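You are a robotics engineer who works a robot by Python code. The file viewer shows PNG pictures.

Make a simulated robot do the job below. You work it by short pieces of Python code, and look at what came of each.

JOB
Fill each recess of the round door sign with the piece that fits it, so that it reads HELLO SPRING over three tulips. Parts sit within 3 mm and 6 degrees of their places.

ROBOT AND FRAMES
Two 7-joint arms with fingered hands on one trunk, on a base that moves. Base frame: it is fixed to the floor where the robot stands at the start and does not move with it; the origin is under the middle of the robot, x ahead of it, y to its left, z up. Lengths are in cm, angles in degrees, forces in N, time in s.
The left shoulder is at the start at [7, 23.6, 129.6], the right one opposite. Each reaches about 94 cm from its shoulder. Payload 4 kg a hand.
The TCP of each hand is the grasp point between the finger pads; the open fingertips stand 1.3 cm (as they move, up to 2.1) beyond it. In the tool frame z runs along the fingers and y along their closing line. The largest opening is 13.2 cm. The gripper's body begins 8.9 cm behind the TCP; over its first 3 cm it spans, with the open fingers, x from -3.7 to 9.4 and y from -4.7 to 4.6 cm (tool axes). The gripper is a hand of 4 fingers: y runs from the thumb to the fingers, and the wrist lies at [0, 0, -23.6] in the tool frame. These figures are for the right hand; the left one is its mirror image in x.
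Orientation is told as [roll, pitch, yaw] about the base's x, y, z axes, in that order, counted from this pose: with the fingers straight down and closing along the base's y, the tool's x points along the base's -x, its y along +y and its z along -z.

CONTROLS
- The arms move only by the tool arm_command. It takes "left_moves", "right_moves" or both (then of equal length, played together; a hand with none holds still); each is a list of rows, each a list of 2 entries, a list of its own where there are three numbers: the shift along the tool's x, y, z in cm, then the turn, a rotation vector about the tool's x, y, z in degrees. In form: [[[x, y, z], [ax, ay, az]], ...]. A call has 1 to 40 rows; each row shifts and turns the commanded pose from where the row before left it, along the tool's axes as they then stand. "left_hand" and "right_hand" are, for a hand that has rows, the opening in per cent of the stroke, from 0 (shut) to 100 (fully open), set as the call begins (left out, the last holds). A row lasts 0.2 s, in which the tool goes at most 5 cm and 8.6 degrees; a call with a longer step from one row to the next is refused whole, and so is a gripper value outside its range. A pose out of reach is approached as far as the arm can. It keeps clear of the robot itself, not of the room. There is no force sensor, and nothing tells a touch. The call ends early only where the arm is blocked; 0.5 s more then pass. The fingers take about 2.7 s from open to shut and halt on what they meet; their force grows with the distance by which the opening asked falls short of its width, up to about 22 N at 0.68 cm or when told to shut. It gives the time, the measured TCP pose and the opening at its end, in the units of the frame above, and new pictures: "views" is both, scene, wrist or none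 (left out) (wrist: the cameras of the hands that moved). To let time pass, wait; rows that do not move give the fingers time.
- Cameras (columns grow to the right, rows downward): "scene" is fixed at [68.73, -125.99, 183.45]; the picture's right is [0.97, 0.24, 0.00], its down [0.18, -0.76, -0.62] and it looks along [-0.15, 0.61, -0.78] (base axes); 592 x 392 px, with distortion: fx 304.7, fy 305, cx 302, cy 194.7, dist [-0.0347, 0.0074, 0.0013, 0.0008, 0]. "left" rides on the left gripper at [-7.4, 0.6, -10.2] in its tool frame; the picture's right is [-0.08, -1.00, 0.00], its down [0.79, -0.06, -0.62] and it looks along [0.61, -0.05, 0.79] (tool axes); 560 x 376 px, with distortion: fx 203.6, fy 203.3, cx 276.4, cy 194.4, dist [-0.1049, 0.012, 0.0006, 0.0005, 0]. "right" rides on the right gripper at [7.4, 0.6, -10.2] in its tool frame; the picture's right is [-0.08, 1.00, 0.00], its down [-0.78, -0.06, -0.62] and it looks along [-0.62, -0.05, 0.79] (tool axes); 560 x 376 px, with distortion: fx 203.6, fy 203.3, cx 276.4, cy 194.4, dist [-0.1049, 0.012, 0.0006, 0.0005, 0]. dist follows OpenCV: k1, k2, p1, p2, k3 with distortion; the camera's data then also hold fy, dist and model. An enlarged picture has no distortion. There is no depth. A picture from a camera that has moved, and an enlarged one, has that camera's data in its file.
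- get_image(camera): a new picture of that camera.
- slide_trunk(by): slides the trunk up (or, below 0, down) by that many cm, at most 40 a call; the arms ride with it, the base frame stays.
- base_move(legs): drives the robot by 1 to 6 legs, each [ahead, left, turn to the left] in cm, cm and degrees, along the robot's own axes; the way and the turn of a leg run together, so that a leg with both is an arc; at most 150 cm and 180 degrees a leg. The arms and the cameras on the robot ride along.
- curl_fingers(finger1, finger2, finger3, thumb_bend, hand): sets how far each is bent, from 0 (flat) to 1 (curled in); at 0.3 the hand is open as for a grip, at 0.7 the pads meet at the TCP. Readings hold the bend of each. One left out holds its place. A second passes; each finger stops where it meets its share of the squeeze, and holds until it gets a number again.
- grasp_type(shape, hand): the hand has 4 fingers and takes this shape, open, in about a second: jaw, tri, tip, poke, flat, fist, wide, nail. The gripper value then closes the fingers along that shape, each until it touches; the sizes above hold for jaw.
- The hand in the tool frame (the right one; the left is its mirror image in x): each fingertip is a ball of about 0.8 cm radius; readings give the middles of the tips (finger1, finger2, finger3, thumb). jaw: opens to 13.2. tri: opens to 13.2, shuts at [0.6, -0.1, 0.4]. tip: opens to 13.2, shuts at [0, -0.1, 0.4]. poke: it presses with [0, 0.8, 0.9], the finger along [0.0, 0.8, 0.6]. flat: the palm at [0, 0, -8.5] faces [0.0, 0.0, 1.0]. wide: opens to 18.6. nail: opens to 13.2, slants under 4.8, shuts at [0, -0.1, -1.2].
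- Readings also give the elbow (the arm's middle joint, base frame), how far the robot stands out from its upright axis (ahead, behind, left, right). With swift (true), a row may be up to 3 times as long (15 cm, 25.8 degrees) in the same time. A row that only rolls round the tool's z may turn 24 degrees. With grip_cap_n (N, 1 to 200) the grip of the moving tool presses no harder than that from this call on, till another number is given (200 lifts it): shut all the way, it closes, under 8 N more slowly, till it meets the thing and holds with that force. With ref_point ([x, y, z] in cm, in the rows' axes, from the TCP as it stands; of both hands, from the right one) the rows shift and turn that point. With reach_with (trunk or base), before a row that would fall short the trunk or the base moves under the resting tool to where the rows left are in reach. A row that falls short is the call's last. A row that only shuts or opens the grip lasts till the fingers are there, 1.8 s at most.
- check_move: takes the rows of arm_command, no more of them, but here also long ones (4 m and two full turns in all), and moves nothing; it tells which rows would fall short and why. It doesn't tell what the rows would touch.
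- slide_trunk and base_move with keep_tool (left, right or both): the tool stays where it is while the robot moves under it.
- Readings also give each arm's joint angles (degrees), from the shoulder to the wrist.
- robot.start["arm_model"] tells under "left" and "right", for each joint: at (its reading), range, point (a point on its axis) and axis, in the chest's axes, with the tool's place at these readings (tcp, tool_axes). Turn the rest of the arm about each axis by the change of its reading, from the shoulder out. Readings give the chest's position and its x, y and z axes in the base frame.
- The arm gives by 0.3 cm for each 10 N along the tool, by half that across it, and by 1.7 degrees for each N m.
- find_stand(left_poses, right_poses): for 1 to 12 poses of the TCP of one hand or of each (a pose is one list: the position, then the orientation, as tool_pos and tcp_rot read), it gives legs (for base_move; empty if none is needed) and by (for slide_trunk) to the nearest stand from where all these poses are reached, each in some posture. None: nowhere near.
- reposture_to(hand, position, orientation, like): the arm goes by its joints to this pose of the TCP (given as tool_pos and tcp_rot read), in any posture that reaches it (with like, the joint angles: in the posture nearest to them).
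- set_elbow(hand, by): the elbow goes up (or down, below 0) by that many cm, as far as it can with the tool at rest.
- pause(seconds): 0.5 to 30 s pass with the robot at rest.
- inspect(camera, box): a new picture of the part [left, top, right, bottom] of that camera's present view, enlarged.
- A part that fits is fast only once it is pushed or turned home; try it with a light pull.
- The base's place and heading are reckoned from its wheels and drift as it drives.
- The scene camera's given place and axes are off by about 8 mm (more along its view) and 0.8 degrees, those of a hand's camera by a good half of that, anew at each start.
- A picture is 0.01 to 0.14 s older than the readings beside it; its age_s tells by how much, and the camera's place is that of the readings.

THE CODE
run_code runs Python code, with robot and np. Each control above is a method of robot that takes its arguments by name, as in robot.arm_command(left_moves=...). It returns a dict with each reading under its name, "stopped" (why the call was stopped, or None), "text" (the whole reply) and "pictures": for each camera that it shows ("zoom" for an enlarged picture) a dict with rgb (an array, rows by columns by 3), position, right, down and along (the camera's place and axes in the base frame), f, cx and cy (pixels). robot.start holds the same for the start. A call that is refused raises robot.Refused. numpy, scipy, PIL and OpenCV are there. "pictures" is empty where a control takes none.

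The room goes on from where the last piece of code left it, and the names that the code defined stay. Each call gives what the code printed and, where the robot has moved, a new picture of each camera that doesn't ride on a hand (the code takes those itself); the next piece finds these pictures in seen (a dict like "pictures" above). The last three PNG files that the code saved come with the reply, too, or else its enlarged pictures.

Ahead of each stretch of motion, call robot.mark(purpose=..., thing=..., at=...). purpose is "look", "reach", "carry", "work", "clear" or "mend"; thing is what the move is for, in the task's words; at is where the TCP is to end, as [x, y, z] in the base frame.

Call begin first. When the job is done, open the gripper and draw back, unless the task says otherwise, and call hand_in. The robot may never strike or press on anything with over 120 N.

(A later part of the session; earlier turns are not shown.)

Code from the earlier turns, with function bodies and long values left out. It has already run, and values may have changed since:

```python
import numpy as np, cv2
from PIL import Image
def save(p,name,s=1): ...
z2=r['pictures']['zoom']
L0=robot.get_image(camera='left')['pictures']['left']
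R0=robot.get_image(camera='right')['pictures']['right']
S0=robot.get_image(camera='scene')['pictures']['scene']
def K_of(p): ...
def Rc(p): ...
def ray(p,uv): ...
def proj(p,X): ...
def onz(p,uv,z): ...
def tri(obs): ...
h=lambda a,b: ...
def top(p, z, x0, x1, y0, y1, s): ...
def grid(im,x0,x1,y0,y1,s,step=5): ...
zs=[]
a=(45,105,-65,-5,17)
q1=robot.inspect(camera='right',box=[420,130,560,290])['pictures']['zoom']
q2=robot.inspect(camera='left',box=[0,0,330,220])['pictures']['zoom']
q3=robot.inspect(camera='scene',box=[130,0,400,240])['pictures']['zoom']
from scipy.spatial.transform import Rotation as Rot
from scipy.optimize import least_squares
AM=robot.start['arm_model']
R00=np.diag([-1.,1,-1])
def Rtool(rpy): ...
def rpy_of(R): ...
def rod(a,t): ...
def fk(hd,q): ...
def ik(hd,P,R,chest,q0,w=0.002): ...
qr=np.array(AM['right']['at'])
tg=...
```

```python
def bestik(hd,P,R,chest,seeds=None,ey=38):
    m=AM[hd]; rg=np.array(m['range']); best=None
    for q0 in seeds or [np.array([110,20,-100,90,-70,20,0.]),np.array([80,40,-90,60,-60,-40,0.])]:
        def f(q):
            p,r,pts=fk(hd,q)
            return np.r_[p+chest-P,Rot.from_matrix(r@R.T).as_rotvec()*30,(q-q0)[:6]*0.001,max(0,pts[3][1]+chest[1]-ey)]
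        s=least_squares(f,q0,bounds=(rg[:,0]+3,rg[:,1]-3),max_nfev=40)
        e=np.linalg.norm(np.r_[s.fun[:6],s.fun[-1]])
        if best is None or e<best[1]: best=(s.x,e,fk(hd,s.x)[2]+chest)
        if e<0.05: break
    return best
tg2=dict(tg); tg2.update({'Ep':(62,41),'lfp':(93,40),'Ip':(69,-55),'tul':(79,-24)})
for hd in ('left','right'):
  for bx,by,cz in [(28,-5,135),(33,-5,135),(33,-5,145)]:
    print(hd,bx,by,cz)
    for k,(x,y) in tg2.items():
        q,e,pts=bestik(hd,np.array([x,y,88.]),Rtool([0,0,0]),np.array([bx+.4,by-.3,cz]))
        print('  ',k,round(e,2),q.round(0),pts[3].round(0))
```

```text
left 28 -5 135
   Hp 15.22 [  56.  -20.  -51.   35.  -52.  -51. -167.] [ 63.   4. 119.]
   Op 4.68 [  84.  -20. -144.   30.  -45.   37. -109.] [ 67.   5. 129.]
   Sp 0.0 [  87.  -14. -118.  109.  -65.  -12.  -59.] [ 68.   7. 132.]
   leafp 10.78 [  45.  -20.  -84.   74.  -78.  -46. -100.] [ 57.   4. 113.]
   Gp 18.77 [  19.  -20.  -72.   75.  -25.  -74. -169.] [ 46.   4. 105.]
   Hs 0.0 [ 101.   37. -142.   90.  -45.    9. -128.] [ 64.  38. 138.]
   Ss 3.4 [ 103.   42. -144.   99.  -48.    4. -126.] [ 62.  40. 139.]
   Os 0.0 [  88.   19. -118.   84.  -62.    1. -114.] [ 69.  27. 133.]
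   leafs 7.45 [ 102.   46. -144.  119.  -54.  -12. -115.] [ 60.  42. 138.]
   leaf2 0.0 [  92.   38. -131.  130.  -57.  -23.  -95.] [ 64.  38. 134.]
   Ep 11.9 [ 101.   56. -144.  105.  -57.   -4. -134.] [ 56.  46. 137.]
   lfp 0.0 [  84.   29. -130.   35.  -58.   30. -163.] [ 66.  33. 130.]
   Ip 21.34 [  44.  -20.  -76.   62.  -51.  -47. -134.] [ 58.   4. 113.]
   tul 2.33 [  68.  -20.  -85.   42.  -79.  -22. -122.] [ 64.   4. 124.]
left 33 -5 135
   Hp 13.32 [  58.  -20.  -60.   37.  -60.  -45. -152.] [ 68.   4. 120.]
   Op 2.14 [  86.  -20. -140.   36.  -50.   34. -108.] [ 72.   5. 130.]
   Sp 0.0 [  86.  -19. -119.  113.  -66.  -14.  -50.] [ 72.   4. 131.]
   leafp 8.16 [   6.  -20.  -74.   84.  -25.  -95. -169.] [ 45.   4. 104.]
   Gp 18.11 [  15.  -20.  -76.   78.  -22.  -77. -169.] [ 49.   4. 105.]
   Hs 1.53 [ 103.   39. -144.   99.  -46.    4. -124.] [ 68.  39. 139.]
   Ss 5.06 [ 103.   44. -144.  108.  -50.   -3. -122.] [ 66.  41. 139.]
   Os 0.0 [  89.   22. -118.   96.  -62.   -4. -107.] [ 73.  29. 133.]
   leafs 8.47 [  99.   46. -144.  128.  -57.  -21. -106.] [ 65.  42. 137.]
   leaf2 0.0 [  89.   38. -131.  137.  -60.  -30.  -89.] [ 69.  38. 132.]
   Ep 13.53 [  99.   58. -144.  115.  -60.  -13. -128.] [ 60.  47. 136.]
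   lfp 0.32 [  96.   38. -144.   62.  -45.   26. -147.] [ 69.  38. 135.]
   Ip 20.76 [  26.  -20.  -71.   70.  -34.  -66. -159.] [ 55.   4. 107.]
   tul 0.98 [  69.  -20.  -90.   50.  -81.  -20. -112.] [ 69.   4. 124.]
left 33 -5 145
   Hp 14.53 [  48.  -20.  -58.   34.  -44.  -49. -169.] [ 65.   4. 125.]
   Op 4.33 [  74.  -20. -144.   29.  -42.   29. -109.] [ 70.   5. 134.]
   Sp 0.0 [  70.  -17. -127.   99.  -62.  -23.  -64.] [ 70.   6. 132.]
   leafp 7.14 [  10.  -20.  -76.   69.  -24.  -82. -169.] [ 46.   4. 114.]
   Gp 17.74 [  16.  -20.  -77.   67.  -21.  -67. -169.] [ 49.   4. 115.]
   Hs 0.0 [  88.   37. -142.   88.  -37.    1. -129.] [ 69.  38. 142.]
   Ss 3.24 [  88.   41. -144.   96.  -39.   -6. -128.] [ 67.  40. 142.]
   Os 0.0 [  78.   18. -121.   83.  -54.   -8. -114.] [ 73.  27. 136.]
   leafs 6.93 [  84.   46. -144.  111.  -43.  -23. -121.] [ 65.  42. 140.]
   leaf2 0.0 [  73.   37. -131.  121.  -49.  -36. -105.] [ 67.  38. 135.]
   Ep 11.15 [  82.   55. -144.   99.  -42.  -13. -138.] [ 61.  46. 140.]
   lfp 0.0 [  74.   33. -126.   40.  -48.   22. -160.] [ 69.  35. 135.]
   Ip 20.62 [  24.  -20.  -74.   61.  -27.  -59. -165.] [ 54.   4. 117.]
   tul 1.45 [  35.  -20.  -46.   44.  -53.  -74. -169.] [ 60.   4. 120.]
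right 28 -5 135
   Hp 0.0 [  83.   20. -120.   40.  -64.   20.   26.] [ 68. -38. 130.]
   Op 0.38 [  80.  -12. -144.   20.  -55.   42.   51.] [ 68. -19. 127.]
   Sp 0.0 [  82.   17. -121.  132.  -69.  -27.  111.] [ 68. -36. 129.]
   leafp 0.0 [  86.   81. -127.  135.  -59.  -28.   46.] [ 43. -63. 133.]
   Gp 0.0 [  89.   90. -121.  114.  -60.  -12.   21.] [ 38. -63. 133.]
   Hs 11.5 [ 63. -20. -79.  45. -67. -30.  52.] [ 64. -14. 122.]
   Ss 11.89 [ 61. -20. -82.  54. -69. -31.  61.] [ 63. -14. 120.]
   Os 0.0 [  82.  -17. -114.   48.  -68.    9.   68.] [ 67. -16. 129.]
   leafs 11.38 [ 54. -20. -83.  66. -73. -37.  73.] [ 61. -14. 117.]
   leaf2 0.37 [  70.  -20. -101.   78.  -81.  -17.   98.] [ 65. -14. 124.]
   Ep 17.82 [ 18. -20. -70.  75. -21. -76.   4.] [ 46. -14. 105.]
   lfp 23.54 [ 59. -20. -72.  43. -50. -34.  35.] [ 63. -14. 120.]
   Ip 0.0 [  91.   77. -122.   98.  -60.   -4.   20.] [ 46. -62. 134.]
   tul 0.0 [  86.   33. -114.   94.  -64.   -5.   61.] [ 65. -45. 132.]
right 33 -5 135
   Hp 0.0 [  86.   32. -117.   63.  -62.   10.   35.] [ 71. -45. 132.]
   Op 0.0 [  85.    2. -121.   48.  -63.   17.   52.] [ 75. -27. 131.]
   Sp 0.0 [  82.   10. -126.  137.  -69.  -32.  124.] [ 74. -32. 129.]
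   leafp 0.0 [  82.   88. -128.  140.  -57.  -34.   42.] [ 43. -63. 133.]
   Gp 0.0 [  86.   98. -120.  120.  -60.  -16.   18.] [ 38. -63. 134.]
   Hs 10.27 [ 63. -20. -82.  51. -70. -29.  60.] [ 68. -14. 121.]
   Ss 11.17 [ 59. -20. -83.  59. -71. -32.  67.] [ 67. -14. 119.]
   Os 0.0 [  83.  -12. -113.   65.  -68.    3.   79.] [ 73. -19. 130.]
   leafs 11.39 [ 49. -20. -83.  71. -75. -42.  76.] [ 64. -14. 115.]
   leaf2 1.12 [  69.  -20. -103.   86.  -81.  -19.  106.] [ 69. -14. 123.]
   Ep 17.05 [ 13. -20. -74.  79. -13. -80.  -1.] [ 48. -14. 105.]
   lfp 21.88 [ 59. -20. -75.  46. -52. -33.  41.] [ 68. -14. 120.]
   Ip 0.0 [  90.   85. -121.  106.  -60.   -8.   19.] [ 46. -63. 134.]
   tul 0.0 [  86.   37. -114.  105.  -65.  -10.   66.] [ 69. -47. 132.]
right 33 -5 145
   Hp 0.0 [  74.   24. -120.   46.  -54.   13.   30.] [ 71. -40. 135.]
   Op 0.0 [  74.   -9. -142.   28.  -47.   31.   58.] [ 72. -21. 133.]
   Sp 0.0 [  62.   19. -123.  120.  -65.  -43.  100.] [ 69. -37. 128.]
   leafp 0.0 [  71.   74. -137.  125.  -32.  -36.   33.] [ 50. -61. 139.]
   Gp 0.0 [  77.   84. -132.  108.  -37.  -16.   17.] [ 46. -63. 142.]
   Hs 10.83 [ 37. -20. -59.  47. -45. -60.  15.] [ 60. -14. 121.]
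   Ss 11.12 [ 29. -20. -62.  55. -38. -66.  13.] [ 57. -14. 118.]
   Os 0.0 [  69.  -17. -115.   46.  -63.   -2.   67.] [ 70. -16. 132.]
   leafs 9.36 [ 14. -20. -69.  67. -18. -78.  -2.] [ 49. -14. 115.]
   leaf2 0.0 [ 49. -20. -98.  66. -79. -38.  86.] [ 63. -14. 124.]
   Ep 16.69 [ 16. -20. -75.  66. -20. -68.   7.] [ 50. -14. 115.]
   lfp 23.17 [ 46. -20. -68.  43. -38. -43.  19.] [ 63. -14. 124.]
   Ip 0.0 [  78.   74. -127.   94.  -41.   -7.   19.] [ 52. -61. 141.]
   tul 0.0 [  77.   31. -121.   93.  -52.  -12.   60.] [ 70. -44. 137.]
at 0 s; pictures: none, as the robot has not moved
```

```python
def rz(a): return Rot.from_euler('z',a,degrees=True).as_matrix()
import time
rgL=np.array(AM['left']['range'])
def marg_ik(P,mg=6):
    # P in chest frame, hand down, yaw free
    best=9e9
    for q0 in [np.array([90,20,-120,90,-60,0,0.])]:
        def f(q):
            p,r,pts=fk('left',np.r_[q,0])
            return np.r_[p-P,(r[:,2]-[0,0,-1])*30,(q-q0[:6])*0.0005]
        s=least_squares(f,q0[:6],bounds=(rgL[:6,0]+mg,rgL[:6,1]-mg),max_nfev=25)
        best=min(best,np.linalg.norm(s.fun[:6]))
    return best
# table of reach in chest frame
from scipy.interpolate import RegularGridInterpolator
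gx=np.arange(0,80,5.); gy=np.arange(-30,95,5.); gz=np.array([-57,-47,-37.])
t=time.time()
E=np.array([[[marg_ik(np.array([x,y,z])) for z in gz] for y in gy] for x in gx]); print(time.time()-t)
for k in range(3):
    print(gz[k]); print('    ',''.join('%3d'%y for y in gy[::-1]))
    for i in range(len(gx)-1,-1,-1): print('%4d'%gx[i],''.join('  .' if e<0.05 else '%3d'%min(99,np.ceil(e)) for e in E[i,::-1,k]))
print('steel table',onz(S0,[h(243,230),h(0,490),h(0,185)],88).round(0))
```

```text
69.07339286804199
-57.0
      90 85 80 75 70 65 60 55 50 45 40 35 30 25 20 15 10  5  0 -5-10-15-20-25-30
  75  26 23 21 18 16 14 12 11  9  8  8  7  6  6  6  7  8  8  9 11 13 15 16 19 22
  70  23 20 18 15 13 11  9  8  6  5  4  3  3  3  3  3  4  5  6  8  8 11 13 16 19
  65  20 17 15 12 10  8  6  4  3  2  1  .  .  .  .  .  1  2  3  5  5  8 11 14 17
  60  18 15 12 10  7  5  3  1  .  .  .  .  .  .  .  .  .  .  .  2  3  6  9 12 15
  55  15 12 10  7  4  2  .  .  .  .  .  .  .  .  .  .  .  .  .  .  1  4  7 10 13
  50  13 10  7  4  2  .  .  .  .  .  .  .  .  .  .  .  .  .  .  .  .  2  5  8 11
  45  11  8  5  2  .  .  .  .  .  .  .  .  .  .  .  .  .  .  .  .  .  1  4  7 10
  40   9  6  3  .  .  .  .  .  .  .  .  .  .  .  .  .  .  .  .  .  .  .  3  6  9
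  35   8  4  1  .  .  .  .  .  .  .  .  .  .  .  .  .  .  .  .  .  .  .  2  5  8
  30   6  3  .  .  .  .  .  .  .  .  .  .  .  .  .  .  .  .  .  .  .  .  2  3  7
  25   5  2  .  .  .  .  .  .  .  .  .  .  .  .  .  .  .  .  .  .  .  .  2  2  6
  20   4  1  .  .  .  .  .  .  .  .  .  .  .  .  .  .  .  .  .  .  .  1  3  1  5
  15   4  .  .  .  .  .  .  .  .  .  .  .  .  .  .  .  .  .  .  .  .  2  4  1  4
  10   3  .  .  .  .  .  .  .  .  .  .  .  .  .  .  .  .  .  .  .  1  3  .  .  4
   5   3  .  .  .  .  .  .  .  .  .  .  .  .  .  .  .  .  .  1  2  3  4  .  .  4
   0   3  .  .  .  .  .  .  .  .  .  .  .  .  3  1  .  .  2  2  3  4  5  .  .  4
-47.0
      90 85 80 75 70 65 60 55 50 45 40 35 30 25 20 15 10  5  0 -5-10-15-20-25-30
  75  23 21 18 16 14 12 10  9  7  6  5  5  4  4  4  4  5  6  7  8 10 13 15 17 20
  70  21 18 15 13 11  9  7  5  4  3  2  1  1  .  1  1  2  3  4  5  8 10 12 15 18
  65  18 15 12 10  8  6  4  2  1  .  .  .  .  .  .  .  .  .  1  3  5  7 10 13 15
  60  15 12 10  7  5  3  1  .  .  .  .  .  .  .  .  .  .  .  .  .  3  5  8 11 14
  55  13 10  7  5  2  .  .  .  .  .  .  .  .  .  .  .  .  .  .  .  .  3  6  9 12
  50  11  8  5  2  .  .  .  .  .  .  .  .  .  .  .  .  .  .  .  .  .  1  4  7 11
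  45   9  5  3  .  .  .  .  .  .  .  .  .  .  .  .  .  .  .  .  .  .  .  3  6 10
  40   7  3  1  .  .  .  .  .  .  .  .  .  .  .  .  .  .  .  .  .  .  .  3  6  9
  35   5  2  .  .  .  .  .  .  .  .  .  .  .  .  .  .  .  .  .  .  .  .  3  6  9
  30   3  .  .  .  .  .  .  .  .  .  .  .  .  .  .  .  .  .  .  .  .  .  3  6  9
  25   2  .  .  .  .  .  .  .  .  .  .  .  .  1  1  .  .  .  .  .  .  1  4  7 10
  20   1  .  .  .  .  .  .  .  .  .  .  2  3  4  3  2  .  .  .  .  .  3  5  8 10
  15   .  .  .  .  .  .  .  .  .  .  1  4  5  6  5  4  2  .  .  1  2  4  6  9  5
  10   .  .  .  .  .  .  .  .  .  .  2  5  6  7  7  5  3  1  2  3  4  6  8 10  5
   5   1  .  .  .  .  .  .  .  .  .  3  5  7  8  7  6  4  3  4  5  6  8  9  5  5
   0   4  1  .  .  .  .  .  .  .  .  2  4  6  6  6  7  5  5  6  7  8  9 11  1  5
-37.0
      90 85 80 75 70 65 60 55 50 45 40 35 30 25 20 15 10  5  0 -5-10-15-20-25-30
  75  22 19 17 15 13 11  9  7  6  5  4  3  3  3  3  3  4  5  6  7  9 11 14 16 19
  70  19 17 14 12 10  8  6  4  3  2  1  .  .  .  .  .  .  1  2  4  6  9 11 14 17
  65  17 14 12  9  7  5  3  1  .  .  .  .  .  .  .  .  .  .  .  1  4  6  9 12 15
  60  14 12  9  7  4  2  .  .  .  .  .  .  .  .  .  .  .  .  .  .  1  4  7 10 13
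  55  12  9  7  4  2  .  .  .  .  .  .  .  .  .  .  .  .  .  .  .  .  2  5  8 11
  50  10  7  5  2  .  .  .  .  .  .  .  .  .  .  .  .  .  .  .  .  .  1  4  7 10
  45   8  5  2  .  .  .  .  .  .  .  .  .  .  .  .  .  .  .  .  .  .  .  3  6 10
  40   6  4  1  .  .  .  .  .  .  .  .  .  .  .  .  .  .  .  .  .  .  .  2  6  9
  35   5  2  .  .  .  .  .  .  .  1  .  .  .  .  .  .  .  .  .  .  .  .  3  6  9
  30   3  1  .  .  .  .  .  .  .  .  2  1  3  3  3  2  .  .  .  .  .  .  3  6 10
  25   2  .  .  .  .  .  .  .  .  .  2  5  6  7  7  5  4  1  .  .  .  2  4  7 11
  20   1  .  .  .  .  .  .  .  .  2  5  7  9 10 10  8  6  3  .  .  1  3  6  9 12
  15   .  .  .  .  .  .  .  .  .  4  7 10 12 13 13 11  8  5  2  1  3  5  8 10 13
  10   .  .  .  .  .  .  .  .  1  5  8 11 14 16 15 13 10  7  4  4  6  8 10 12 15
   5   .  .  .  .  .  .  .  .  2  5  8 12 15 17 16 14 11  9  7  7  8 10 12 14 16
   0   .  .  .  .  .  .  .  .  1  4  8 11 13 15 16 15 12 11 10 10 11 12 14 16  8
steel table [[ -53.  -22.   88.]
 [ -51. -100.   88.]
 [-136.  -19.   88.]]
at 0 s; pictures: none, as the robot has not moved
```

```python
Ei=RegularGridInterpolator((gx,gy,gz),E,bounds_error=False,fill_value=20)
allp={'H':(95,-36),'O':(97,-13),'S':(54,-14),'leafa':(54,-40),'G':(60.5,-53),'I':(70,-55),'tul':(55,-23),'stem':(54,-29),'E':(62,41),'lf1':(93,40),'Hs':(82,27),'leafs':(63,31),'leaf4':(62,5),'N':(65,-7)}
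res=[]
P=np.array(list(allp.values()),float)
for bx in np.arange(15,42,2.):
  for by in np.arange(-35,5,2.):
    for hd in np.arange(-70,1,5.):
      for cz in (127,131,135,140,144):
        c=(P-[bx,by])@rz(hd)[:2,:2]
        e=Ei(np.c_[c,np.full(len(c),88-cz)])
        res.append((e.max(),e.sum(),bx,by,hd,cz,np.hypot(np.maximum(c[:,0]-12,0),np.maximum(abs(c[:,1])-15,0)).min()))
res=np.array(res); o=np.lexsort((-res[:,6],res[:,0].round(1)))
np.set_printoptions(suppress=True,linewidth=160)
print(res[o[:15]].round(1))
ok=res[res[:,6]>13]; print(ok[np.argsort(ok[:,0])[:10]].round(1))
print(robot.find_stand(left_poses=[[x,y,88,0,0,90] for k,(x,y) in allp.items() if k not in('N','tul')])['text'])
```

```text
[[  0.8   3.1  23.  -19.  -30.  135.   13.3]
 [  0.8   2.5  37.  -27.  -20.  144.    3. ]
 [  0.9   3.1  35.  -25.  -20.  144.    2.8]
 [  1.    3.3  27.  -19.  -30.  140.    9.3]
 [  1.    3.6  39.  -29.  -15.  144.    1.9]
 [  1.1   3.   21.  -17.  -35.  135.   14.8]
 [  1.1   3.6  25.  -21.  -25.  135.   11.9]
 [  1.1   4.1  25.  -19.  -30.  140.   11.3]
 [  1.1   3.1  33.  -21.  -25.  144.    4.1]
 [  1.1   3.3  37.  -25.  -20.  144.    1.2]
 [  1.1   3.4  41.  -31.  -15.  144.    0. ]
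 [  1.2   3.5  27.  -19.  -30.  144.    9.3]
 [  1.2   4.5  29.  -21.  -25.  140.    7.9]
 [  1.2   3.2  31.  -21.  -25.  144.    6. ]
 [  1.2   2.4  31.  -23.  -25.  144.    5.8]]
[[  0.8   3.1  23.  -19.  -30.  135.   13.3]
 [  1.1   3.   21.  -17.  -35.  135.   14.8]
 [  1.5   3.   23.  -21.  -30.  135.   13.1]
 [  1.7   4.3  23.  -17.  -30.  135.   13.7]
 [  1.9   4.8  21.  -19.  -30.  135.   15.2]
 [  1.9   3.9  21.  -15.  -35.  135.   15.2]
 [  2.    5.2  23.  -21.  -25.  135.   13.9]
 [  2.    7.7  19.  -17.  -35.  131.   16.7]
 [  2.1   5.7  23.  -19.  -30.  140.   13.3]
 [  2.1   7.4  21.  -15.  -35.  131.   15.2]]
legs: [[45.0, -22.5, 0.0], [0.0, 0.0, -30.0]]
by: 10.0
at 0 s; pictures: scene
```

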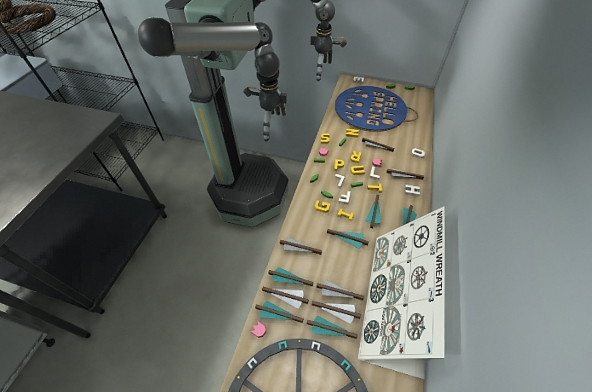

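```python
print('card top near',tri([(S0,h(889,413)),(R0,h(420,650))]))
print('card bottom near',tri([(S0,h(752,475)),(R0,h(428,520))]))
print('card bottom far',tri([(S0,h(716,717)),(R0,h(194,517))]))
print('card top far',tri([(S0,h(888,716)),(R0,h(158,710))]))
print('back foot',onz(R0,[h(452,578)],84))
q=robot.inspect(camera='right',box=[170,170,400,330])['pictures']['zoom']; save(q,'a.png',2)
a=(45,105,-75,-10,15)
Image.fromarray(grid(top(q,85,*a),*a)).save('b.png')
```

```text
card top near (array([ 96.84481701, -62.82541489, 103.16111779]), [15.50083262499956, 16.79153890096215])
card bottom near (array([ 81.43879615, -63.47224771,  85.99446471]), [0.40345221620362315, 0.4922273450981215])
card bottom far (array([  80.24865973, -104.99837395,   85.8599715 ]), [0.2097094425282031, 0.18653177344710373])
card top far (array([  95.30383983, -106.09561314,  111.03121504]), [0.07076452617103382, 0.05003157098365282])
back foot [[103.35273203 -65.68449965  84.        ]]
at 0 s; pictures: a.png, b.png
```

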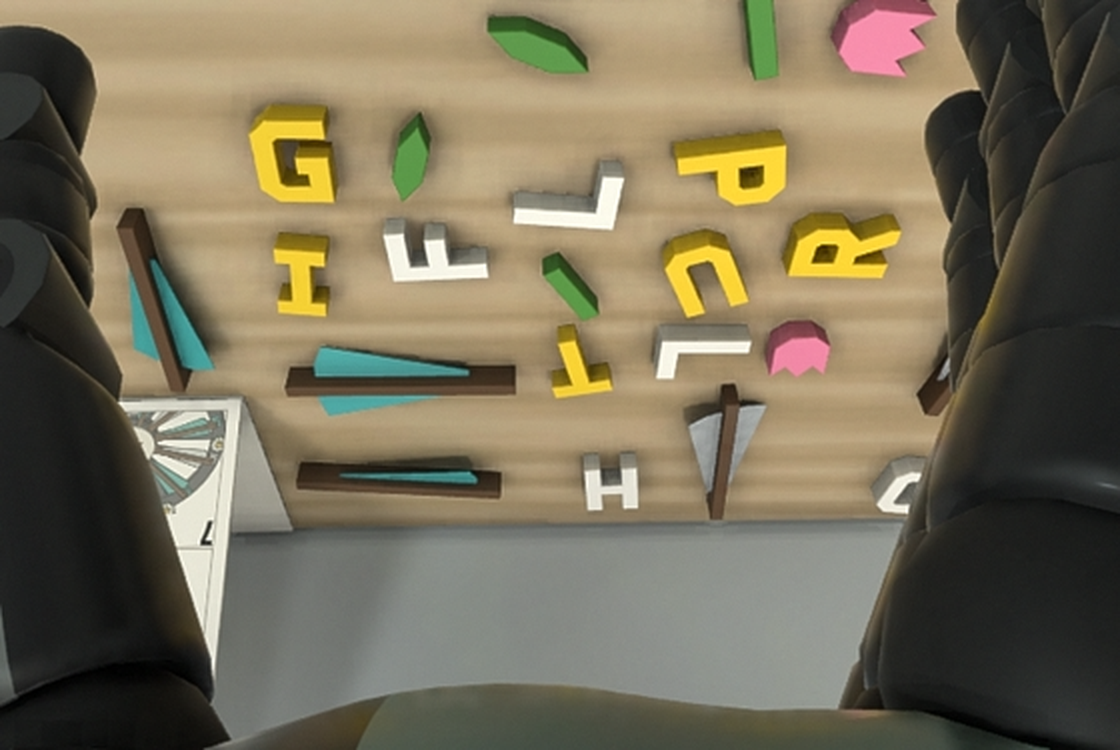

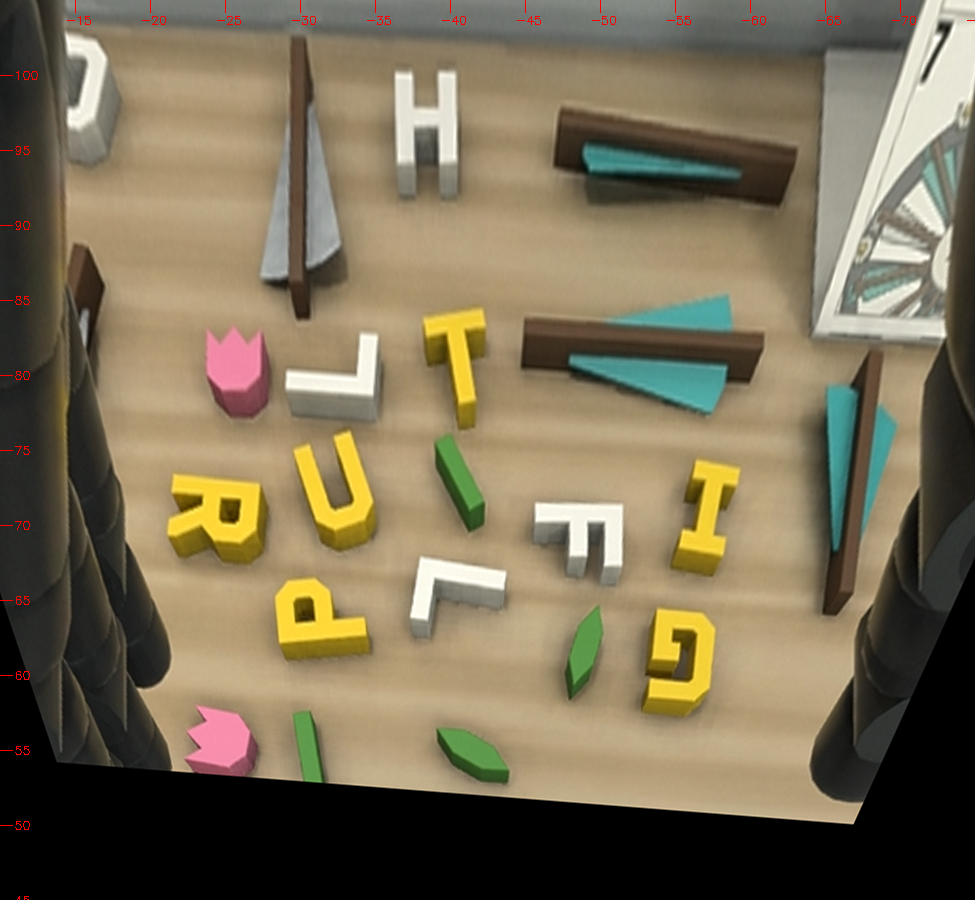

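```python
robot.mark(purpose='reach',thing='letter E',at=[62,41,86])
r=robot.base_move(legs=[[28.7,-11.8,-32]]); print(r['text'])
r=robot.slide_trunk(by=7); print(r['text'])
st=r
L1=robot.get_image(camera='left')['pictures']['left']; save(L1,'a.png',2)
```

```text
time_s: 2.9
left_tool_pos: [64.53, -45.58, 111.85]
left_tcp_rot: [0.2, 0.1, -31.4]
left_width: 13.18
left_shape: jaw
left_bend: [0.3, 0.3, 0.3, 0.3]
left_fingertips: [[-2.33, 7.47, 0.51], [0.0, 7.41, 0.53], [2.33, 7.4, 0.51], [-0.05, -7.58, 0.38]]
left_joint angles: [121.7, 8.6, -105.8, 97.1, -75.4, 29.7, -92.1]
left_elbow: [68.78, -16.46, 147.25]
right_tool_pos: [34.46, -74.32, 110.7]
right_tcp_rot: [0.1, 0.2, -31.5]
right_width: 13.2
right_shape: jaw
right_bend: [0.3, 0.3, 0.3, 0.3]
right_fingertips: [[2.33, 7.43, 0.58], [0.0, 7.33, 0.48], [-2.26, 7.37, 0.49], [-0.05, -7.47, 0.38]]
right_joint angles: [-5.9, 117.4, 13.1, 126.9, -77.5, 25.2, 44.4]
right_elbow: [5.33, -71.25, 145.66]
trunk travel left (down, up): [-77.5, 16.5]
robot x, y, heading: [24.09, -19.22, -31.5]
stands out: [58.6, 28.8, 31.7, 62.8]
chest position: [23.94, -19.73, 129.51]
chest axes: [[0.8535, -0.5211, -0.0032], [0.5211, 0.8535, 0.0021], [0.0017, -0.0035, 1.0]]
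time_s: 4.3
left_tool_pos: [64.55, -45.57, 118.91]
left_tcp_rot: [0.1, 0.1, -31.4]
left_width: 13.18
left_shape: jaw
left_bend: [0.3, 0.3, 0.3, 0.3]
left_fingertips: [[-2.33, 7.47, 0.51], [0.0, 7.41, 0.53], [2.33, 7.4, 0.51], [-0.05, -7.58, 0.38]]
left_joint angles: [121.6, 8.5, -105.9, 97.0, -75.4, 29.7, -92.1]
left_elbow: [68.99, -16.6, 154.07]
right_tool_pos: [34.52, -74.25, 117.64]
right_tcp_rot: [0.1, 0.2, -31.5]
right_width: 13.2
right_shape: jaw
right_bend: [0.3, 0.3, 0.3, 0.3]
right_fingertips: [[2.33, 7.43, 0.58], [0.0, 7.33, 0.48], [-2.26, 7.37, 0.49], [-0.05, -7.47, 0.38]]
right_joint angles: [-6.0, 117.4, 13.1, 126.9, -77.5, 25.1, 44.3]
right_elbow: [5.88, -71.55, 152.97]
trunk travel left (down, up): [-84.5, 9.5]
robot x, y, heading: [24.09, -19.21, -31.5]
stands out: [58.6, 28.8, 31.7, 62.8]
chest position: [23.98, -19.6, 136.47]
chest axes: [[0.8535, -0.521, -0.0032], [0.521, 0.8535, 0.0017], [0.0018, -0.0031, 1.0]]
at 4 s; pictures: scene, a.png
```

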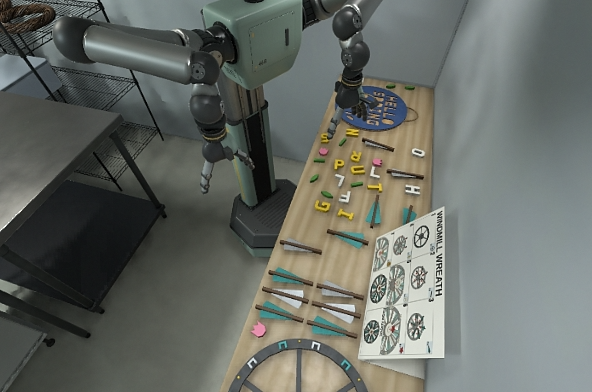

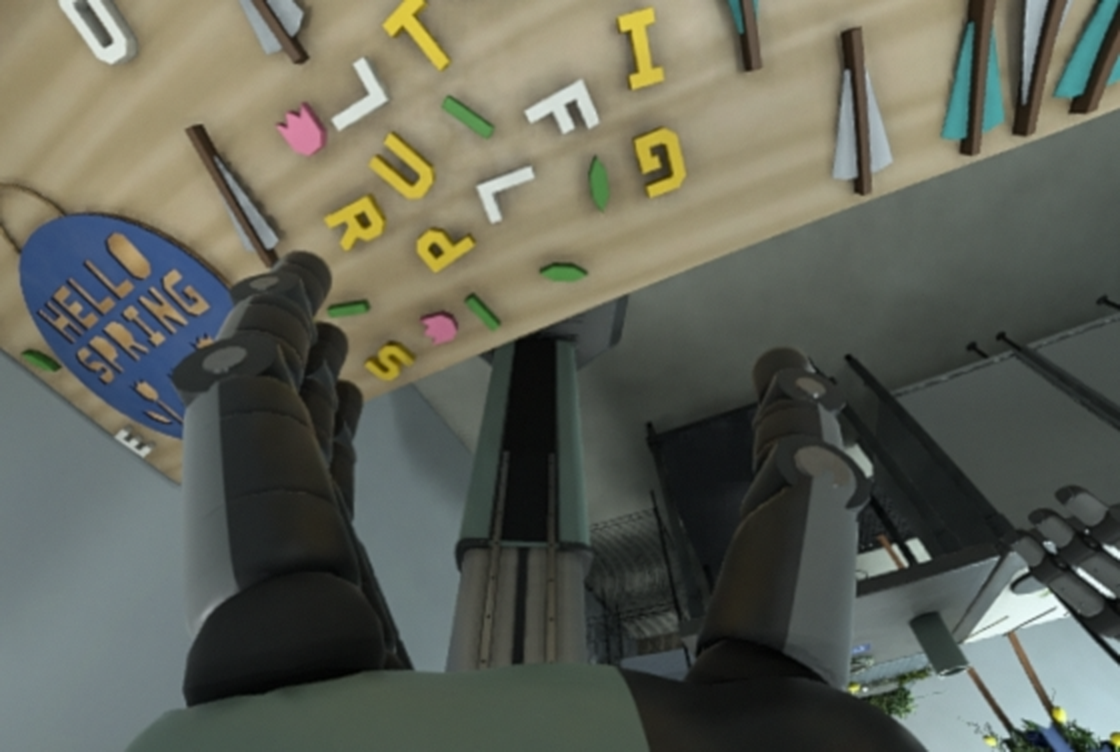

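```python
from scipy.spatial.transform import Slerp
def cur(): return np.array(st['left_tool_pos'],float), Rtool(st['left_tcp_rot'])
YAW=[-31.4]   # unwrapped yaw of the left tool
def pose_R(yaw,tilt=(0,0)):
    return Rot.from_rotvec(np.radians([tilt[0],tilt[1],0])).as_matrix()@rz(yaw)@R00
def yaw_tilt(R,near):
    M=R@R00; z=M[:,2]; ax=np.cross([0,0,1.],z); n=np.linalg.norm(ax)
    tv=ax/n*np.arcsin(min(n,1)) if n>1e-9 else np.zeros(3)
    M2=Rot.from_rotvec(-tv).as_matrix()@M; y=np.degrees(np.arctan2(M2[1,0],M2[0,0]))
    y+=360*np.round((near-y)/360); return y,np.degrees(tv[:2])
def state6():
    p,R=cur(); y,t=yaw_tilt(R,YAW[0]); return np.r_[p,y,t]
def mkrows(wps,step=4.5,astep=8.2,rnd=4.0,ease=True,start=None,last=None):
    W=[state6() if start is None else np.array(start,float)]+[np.r_[w,np.zeros(6-len(w))].astype(float) for w in wps]
    pts=[W[0]]
    for i in range(1,len(W)-1):
        a,b,c=W[i-1],W[i],W[i+1]
        la=max(np.linalg.norm((b-a)[:3]),1e-6); lc=max(np.linalg.norm((c-b)[:3]),1e-6)
        p0=b+(a-b)*min(.45,rnd/la); p1=b+(c-b)*min(.45,rnd/lc)
        for t in np.linspace(0,1,9): pts.append((1-t)**2*p0+2*t*(1-t)*b+t*t*p1)
    pts.append(W[-1]); pts=np.array(pts); d=np.diff(pts,axis=0)
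    m=np.maximum(np.linalg.norm(d[:,:3],axis=1)/step,np.linalg.norm(d[:,3:],axis=1)/astep)+1e-9
    s=np.r_[0,np.cumsum(m)]; T=s[-1]
    if ease and T>1.5:
        n=int(np.ceil(T+1.1)); w=np.ones(n); w[0]=.5; w[-1]=.4
    else: n=int(np.ceil(T)); w=np.ones(n)
    ss=np.cumsum(w)/w.sum()*T
    Q=np.c_[[np.interp(ss,s,pts[:,k]) for k in range(6)]].T
    rows=[]; p=W[0][:3]; R=pose_R(W[0][3],W[0][4:])
    for q in Q:
        R2=pose_R(q[3],q[4:]); rows.append([list(map(float,R.T@(q[:3]-p))),list(map(float,np.degrees(Rot.from_matrix(R.T@R2).as_rotvec())))]); p=q[:3];R=R2
    return rows,Q
def brief(r):
    print('t',r['time_s'],'pos',r['left_tool_pos'],'rot',r['left_tcp_rot'],'w',r['left_width'],'q',r['left_joint angles'],'elb',r['left_elbow'],'chest',r['chest position'][2],'STOP:'+str(r['stopped']) if r['stopped'] else '')
def go(wps,hand=None,extra=None,**k):
    global st
    kw={x:k.pop(x) for x in list(k) if x in('reach_with','grip_cap_n')}
    rows,Q=mkrows(wps,**k)
    for i in range(0,len(rows),40):
        a=dict(left_moves=rows[i:i+40],**kw)
        if hand is not None and i==0: a['left_hand']=float(hand)
        st=robot.arm_command(**a); YAW[0]=Q[min(i+39,len(Q)-1)][3]; YAW[0]=state6()[3]
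        if st['stopped']: print(st['text']); break
    brief(st); return st
def chk(wps,**k):
    rows,Q=mkrows(wps,**k); r=robot.check_move(left_moves=rows[:40]); print(len(rows),r['text']); return r
r=chk([[70,-22,104,60],[70,0,99,170],[69,15,97,230],[62,34,93,270],[62,41,86,270]],astep=20)
print(r.keys())
```

```text
23 every row is in reach
left fingertips at the last pose, as now bent (base frame): [[69.4, 38.9, 85.6], [69.4, 41.2, 85.6], [69.4, 43.5, 85.6], [54.4, 41.2, 85.7]]
dict_keys(['stopped', 'text', 'every row is in reach', 'left fingertips at the last pose, as now bent (base frame)', 'pictures'])
at 4 s; pictures: scene
```

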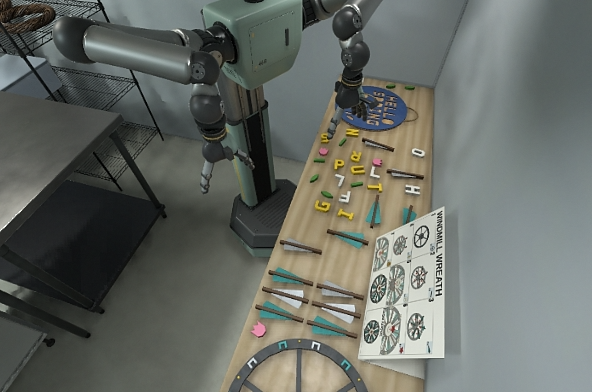

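```python
SN={}
def zoom(box,cam='left'):
    return robot.inspect(camera=cam,box=[int(round(b)) for b in box])['pictures']['zoom']
def mosaic(nx=3,ny=3,bot=376):
    tiles=[]; w=560/nx; hh=376/ny
    for j in range(ny):
        if j*hh>=bot: break
        for i in range(nx):
            tiles.append(zoom([max(0,i*w-8),max(0,j*hh-6),min(560,(i+1)*w+8),min(376,(j+1)*hh+6)]))
    f=203.6*nx; W=int(700*nx); H=int(460*nx); cx=W/2; cy=H/2+6*nx
    acc=np.zeros((H,W,3),np.float32); ws=np.zeros((H,W),np.float32)
    for t in tiles:
        s=f/t['f']; M=np.array([[s,0,cx-s*t['cx']],[0,s*t['f']/t.get('fy',t['f']),cy-s*t['cy']*t['f']/t.get('fy',t['f'])]])
        th,tw=t['rgb'].shape[:2]
        wt=np.minimum.outer(np.minimum(np.arange(th),np.arange(th)[::-1]),np.minimum(np.arange(tw),np.arange(tw)[::-1])).astype(np.float32).clip(0,25)**2
        wi=cv2.warpAffine(wt,M,(W,H)); acc+=cv2.warpAffine(t['rgb'].astype(np.float32),M,(W,H),flags=cv2.INTER_CUBIC)*wi[...,None]; ws+=wi
    p={k:tiles[0][k] for k in('position','right','down','along')}
    p.update(rgb=(acc/np.maximum(ws,1e-6)[...,None]).clip(0,255).astype(np.uint8),f=f,cx=cx,cy=cy,tiles=[(t['f'],t['cx'],t['cy']) for t in tiles])
    p['P'],p['R']=cur(); p['st']={k:v for k,v in st.items() if k!='pictures'}
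    return p
L1m=mosaic(); SN['v1']=L1m
st=robot.grasp_type(shape='tip',hand='left'); print(st['left_fingertips'],st['left_width'])
try:
    go([[70,-24,104,60]],hand=58,astep=14)
except robot.Refused as e:
    print('refused',e)
    go([[70,-24,104,60]],hand=58)
print(st['left_fingertips'],st['left_bend'])
t=time.time(); SN['v2']=mosaic(); print(time.time()-t,SN['v2']['tiles']); save(SN['v2'],'a.png',0.7)
```

```text
[[-2.37, 9.75, -0.72], [0.0, 7.41, 0.53], [2.37, 9.71, -0.78], [-0.05, -7.58, 0.38]] 13.19
refused row 2 steps farther than a row can; nothing moved
t 8.8 pos [69.94, -23.85, 104.1] rot [0.2, 0.0, 60.0] w 7.69 q [111.2, 43.6, -118.8, 126.9, -69.9, 4.1, -8.4] elb [75.55, 2.41, 144.87] chest 136.48 
[[-2.31, 10.29, -1.29], [0.0, 4.59, 0.52], [2.31, 10.29, -1.3], [0.0, -4.87, 0.36]] [0.01, 0.47, 0.01, 0.47]
11.407129526138306 [(405.3, 721.9, 505.6), (473.3, 270.4, 524.7), (408.5, -179.2, 506.8), (422.1, 731.7, 206.1), (530.6, 269.9, 205.7), (420.6, -186.8, 206.0), (413.2, 729.2, -103.8), (492.1, 270.0, -123.3), (415.1, -185.7, -104.1)]
at 9 s; pictures: scene, a.png
```

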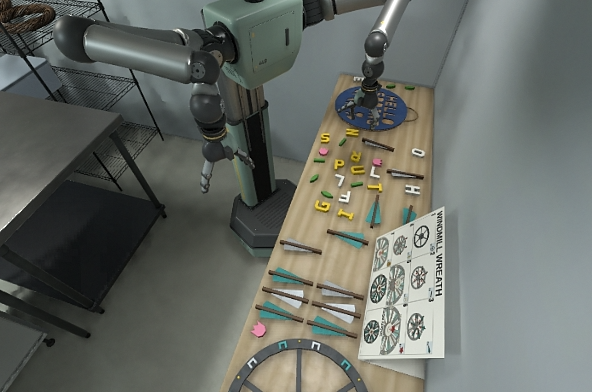

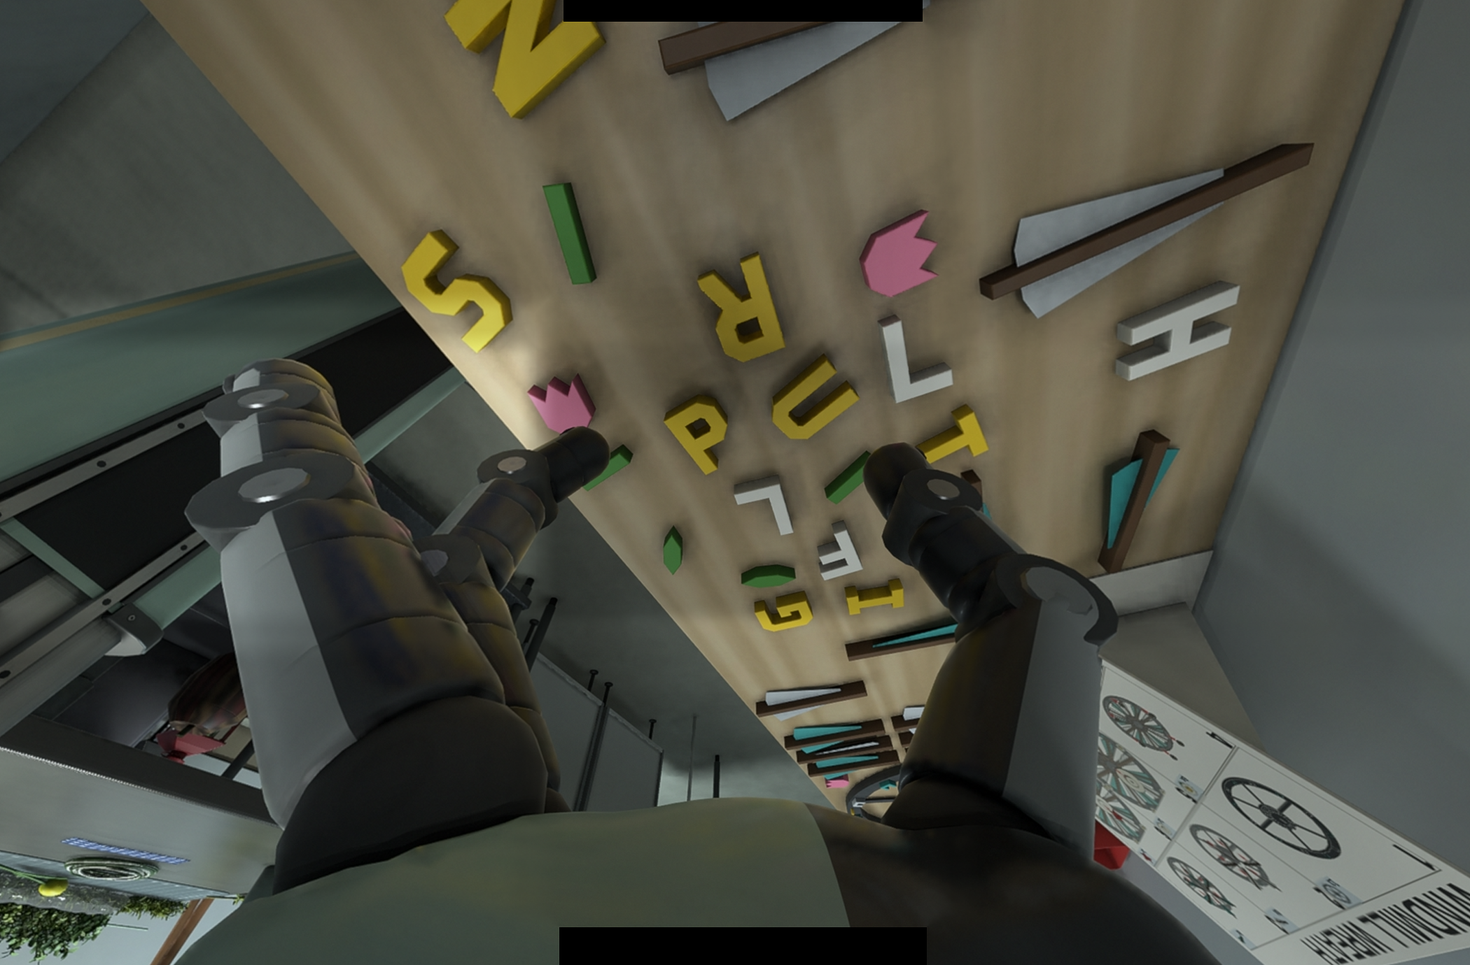

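```python
go([[70,2,102,160]])
SN['v3']=mosaic(); save(SN['v3'],'a.png',0.7)
go([[68,20,99,235]])
SN['v4']=mosaic(4,4,290); save(SN['v4'],'b.png',0.55)
print(st['left_fingertips'],st['stands out'])
```

```text
t 12.3 pos [69.96, -2.54, 102.18] rot [-0.2, 0.0, 142.2] w 7.69 q [116.5, 88.5, -124.3, 138.8, -84.4, -5.5, 43.4] elb [63.27, 24.48, 136.56] chest 136.73 
t 12.7 pos [69.94, -2.41, 102.25] rot [0.0, -0.2, 142.7] w 7.69 q [116.6, 88.8, -124.2, 138.8, -84.6, -5.4, 43.7] elb [63.31, 25.0, 136.63] chest 136.72 
[[-2.31, 10.29, -1.29], [0.0, 4.59, 0.52], [2.31, 10.29, -1.3], [0.0, -4.87, 0.36]] [43.4, 28.8, 65.4, 62.5]
at 13 s; pictures: scene, a.png, b.png
```

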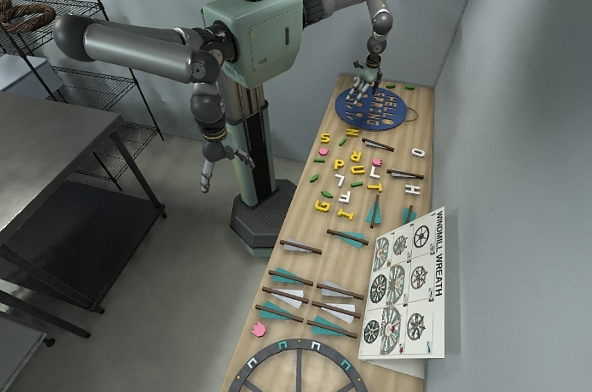

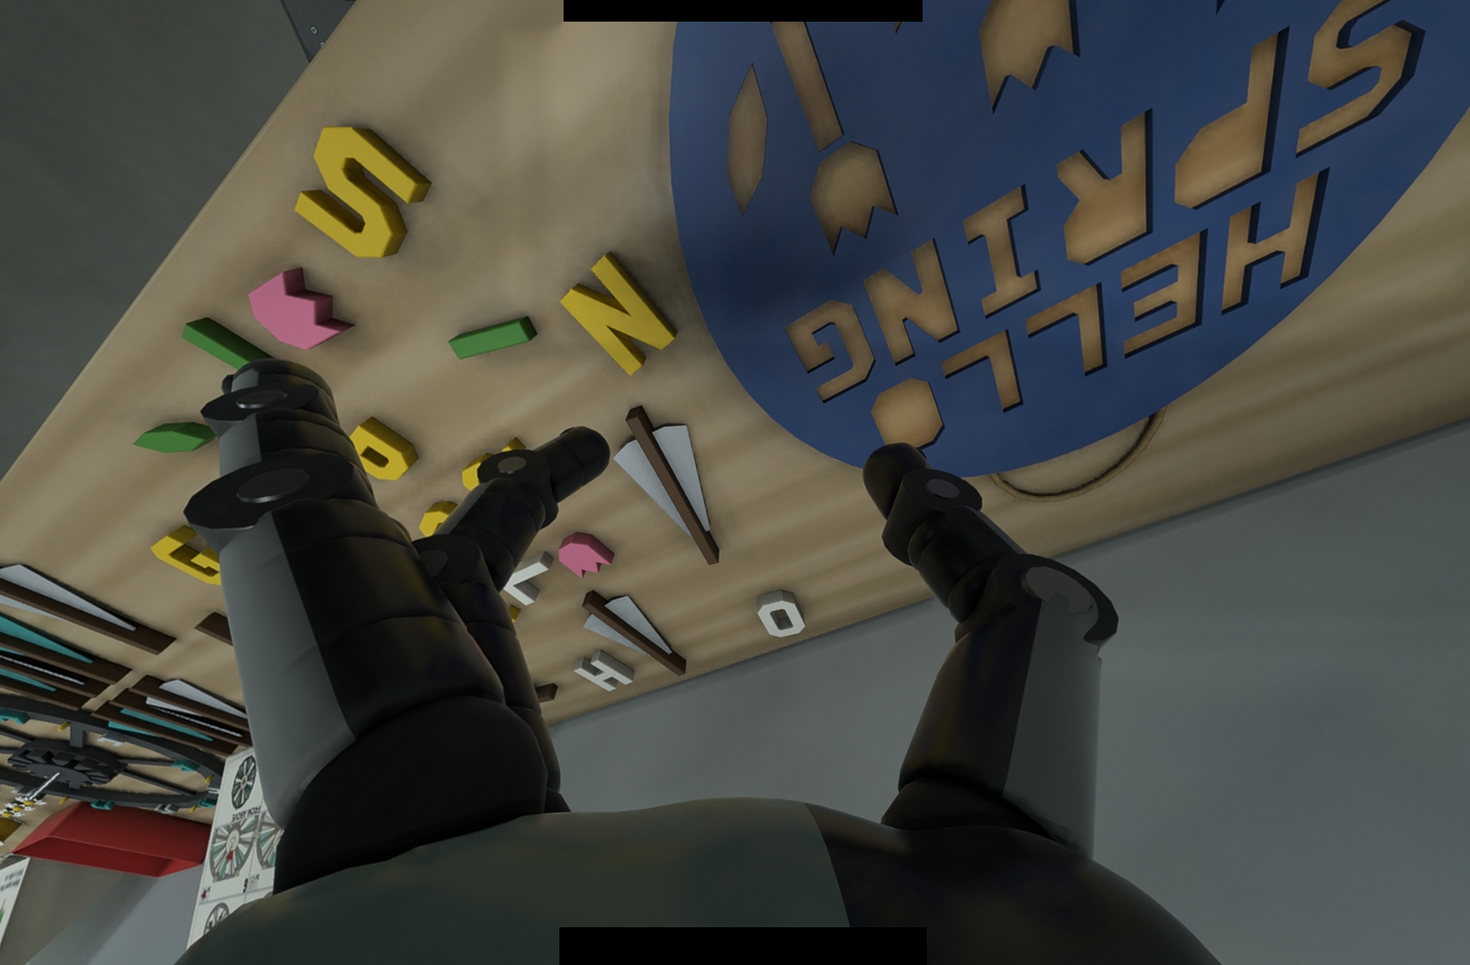

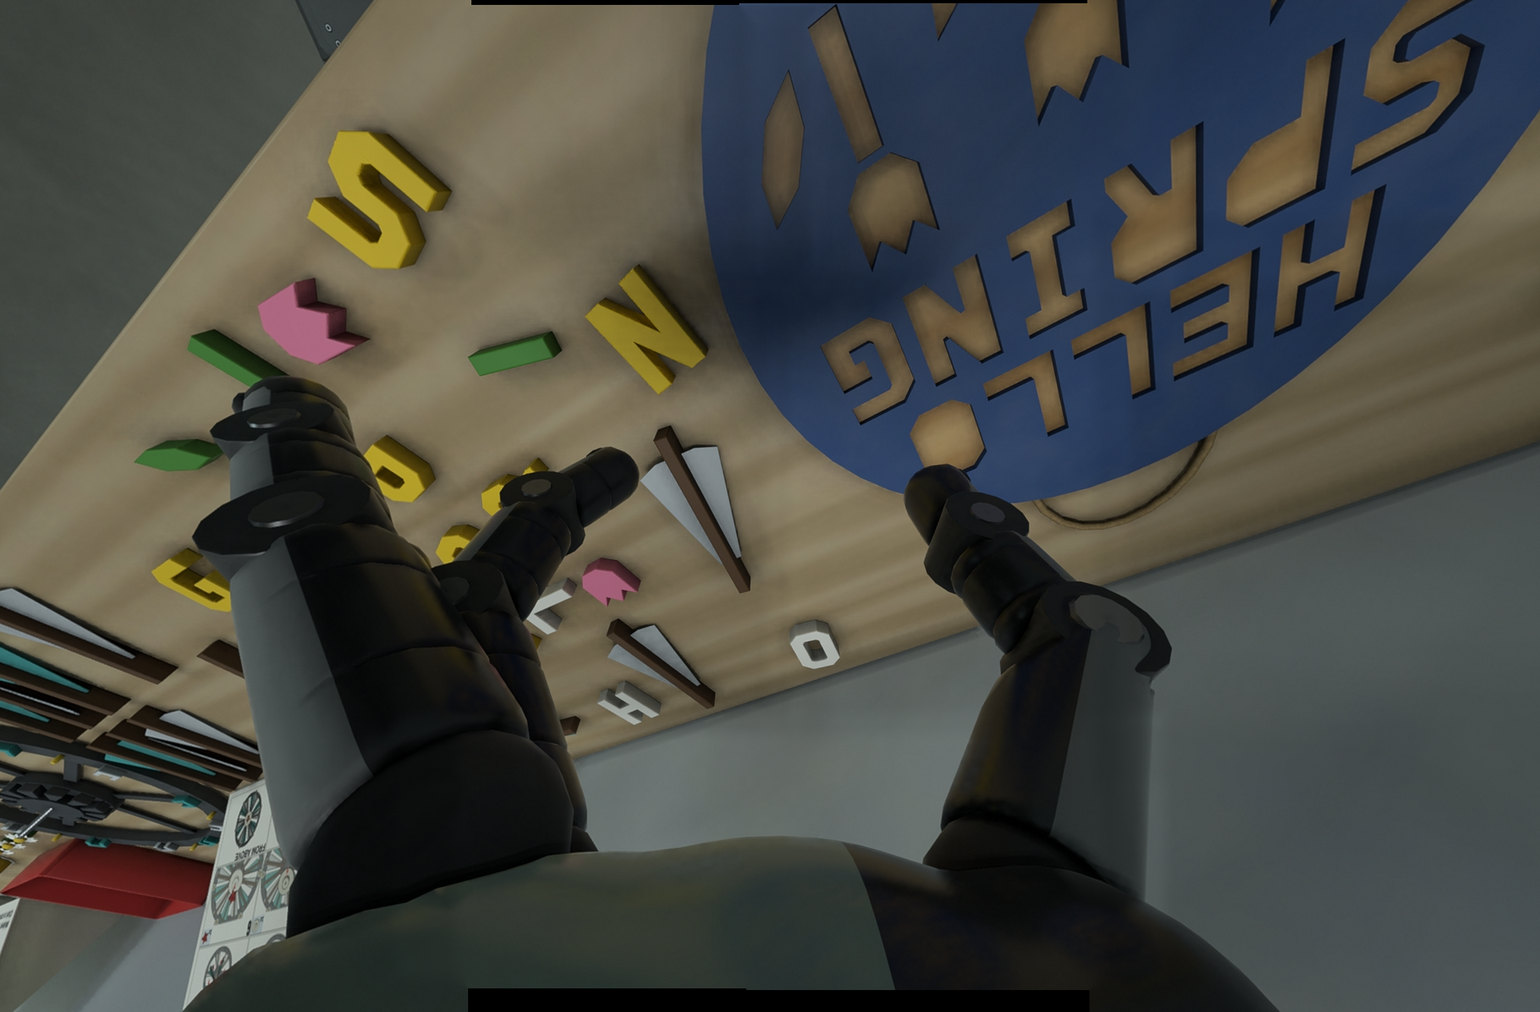

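```python
print(st['text']); print(YAW)
for w in ([[70,0,96,150],[72,12,94,190]],[[76,4,98,160],[74,20,96,215]],[[70,-2.4,93,143],[70,20,93,200]]):
    chk(w)
```

```text
time_s: 12.7
left_tool_pos: [69.94, -2.41, 102.25]
left_tcp_rot: [0.0, -0.2, 142.7]
left_width: 7.69
left_shape: tip
left_bend: [0.0, 0.47, 0.0, 0.47]
left_fingertips: [[-2.31, 10.29, -1.29], [0.0, 4.59, 0.52], [2.31, 10.29, -1.3], [0.0, -4.87, 0.36]]
left_joint angles: [116.6, 88.8, -124.2, 138.8, -84.6, -5.4, 43.7]
left_elbow: [63.31, 25.0, 136.63]
left hand out of reach, approached as far as the arm can: row 1 (row 1: joint 5 at its end (1 is at the shoulder); short by 0.8 cm and 3.0 degrees)
right_tool_pos: [34.63, -74.18, 117.86]
right_tcp_rot: [0.0, 0.1, -31.5]
right_width: 13.2
right_shape: jaw
right_bend: [0.3, 0.3, 0.3, 0.3]
right_fingertips: [[2.33, 7.43, 0.58], [0.0, 7.33, 0.48], [-2.26, 7.37, 0.49], [-0.05, -7.47, 0.38]]
right_joint angles: [-6.5, 117.3, 13.0, 126.6, -77.2, 24.8, 44.2]
right_elbow: [5.84, -71.39, 152.97]
left joints allow a turn about the tool's z of: [210.0, -130.0]
trunk travel left (down, up): [-84.7, 9.3]
robot x, y, heading: [24.09, -19.21, -31.5]
stands out: [43.4, 28.8, 65.4, 62.5]
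chest position: [23.96, -19.33, 136.72]
chest axes: [[0.8536, -0.521, -0.002], [0.521, 0.8536, 0.0], [0.0017, -0.001, 1.0]]
[np.float64(142.7)]
8 every row is in reach
left fingertips at the last pose, as now bent (base frame): [[71.5, 1.4, 95.3], [72.8, 7.5, 93.5], [76.1, 2.2, 95.3], [71.2, 16.7, 93.6]]
10 left hand would fall short: row 1 (row 1: joint 5 at its end (1 is at the shoulder); short by 2.2 cm and 4.0 degrees; another posture of the arm reaches the last pose; with reach_with the robot looks for a place from which the rows are in reach)
left fingertips at the last pose, as now bent (base frame): [[78.1, 10.2, 97.3], [76.7, 16.2, 95.5], [81.8, 12.9, 97.3], [71.3, 23.9, 95.6]]
10 every row is in reach
left fingertips at the last pose, as now bent (base frame): [[71.4, 9.5, 94.3], [71.6, 15.7, 92.5], [75.7, 11.1, 94.3], [68.4, 24.5, 92.6]]
at 13 s; pictures: scene
```

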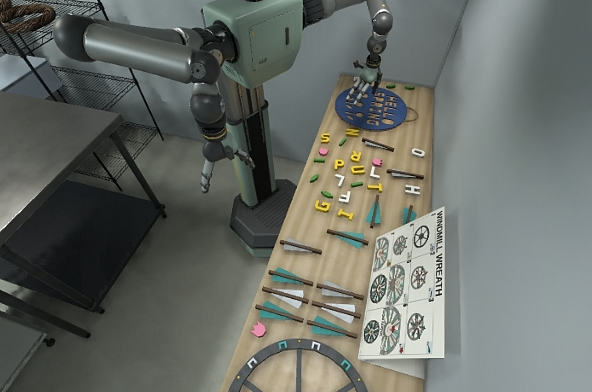

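```python
class Short(Exception): pass
def go(wps,hand=None,force=False,**k):
    global st
    kw={x:k.pop(x) for x in list(k) if x in('reach_with','grip_cap_n')}
    rows,Q=mkrows(wps,**k)
    assert len(rows)<=40,len(rows)
    if not force:
        c=robot.check_move(left_moves=rows)
        if 'every row is in reach' not in c['text']: raise Short('NOT MOVED: '+c['text'])
    a=dict(left_moves=rows,**kw)
    if hand is not None: a['left_hand']=float(hand)
    st=robot.arm_command(**a)
    p=np.array(st['left_tool_pos']); j=np.argmin(np.linalg.norm(Q[::-1,:3]-p,axis=1)); YAW[0]=Q[::-1][j][3]; YAW[0]=state6()[3]
    brief(st)
    if st['stopped'] or 'out of reach' in st['text']: print(st['text']); raise Short('fell short')
    return st
go([[70,1,97,152],[68,15,95,205]])
SN['v5']=mosaic(4,4,290); save(SN['v5'],'b.png',0.55)
```

```text
t 14.9 pos [67.89, 14.92, 95.06] rot [0.1, 0.0, -155.1] w 7.69 q [84.0, 116.9, -109.0, 126.1, -68.1, -11.9, 62.8] elb [47.84, 31.56, 137.24] chest 136.75
at 15 s; pictures: scene, b.png
```

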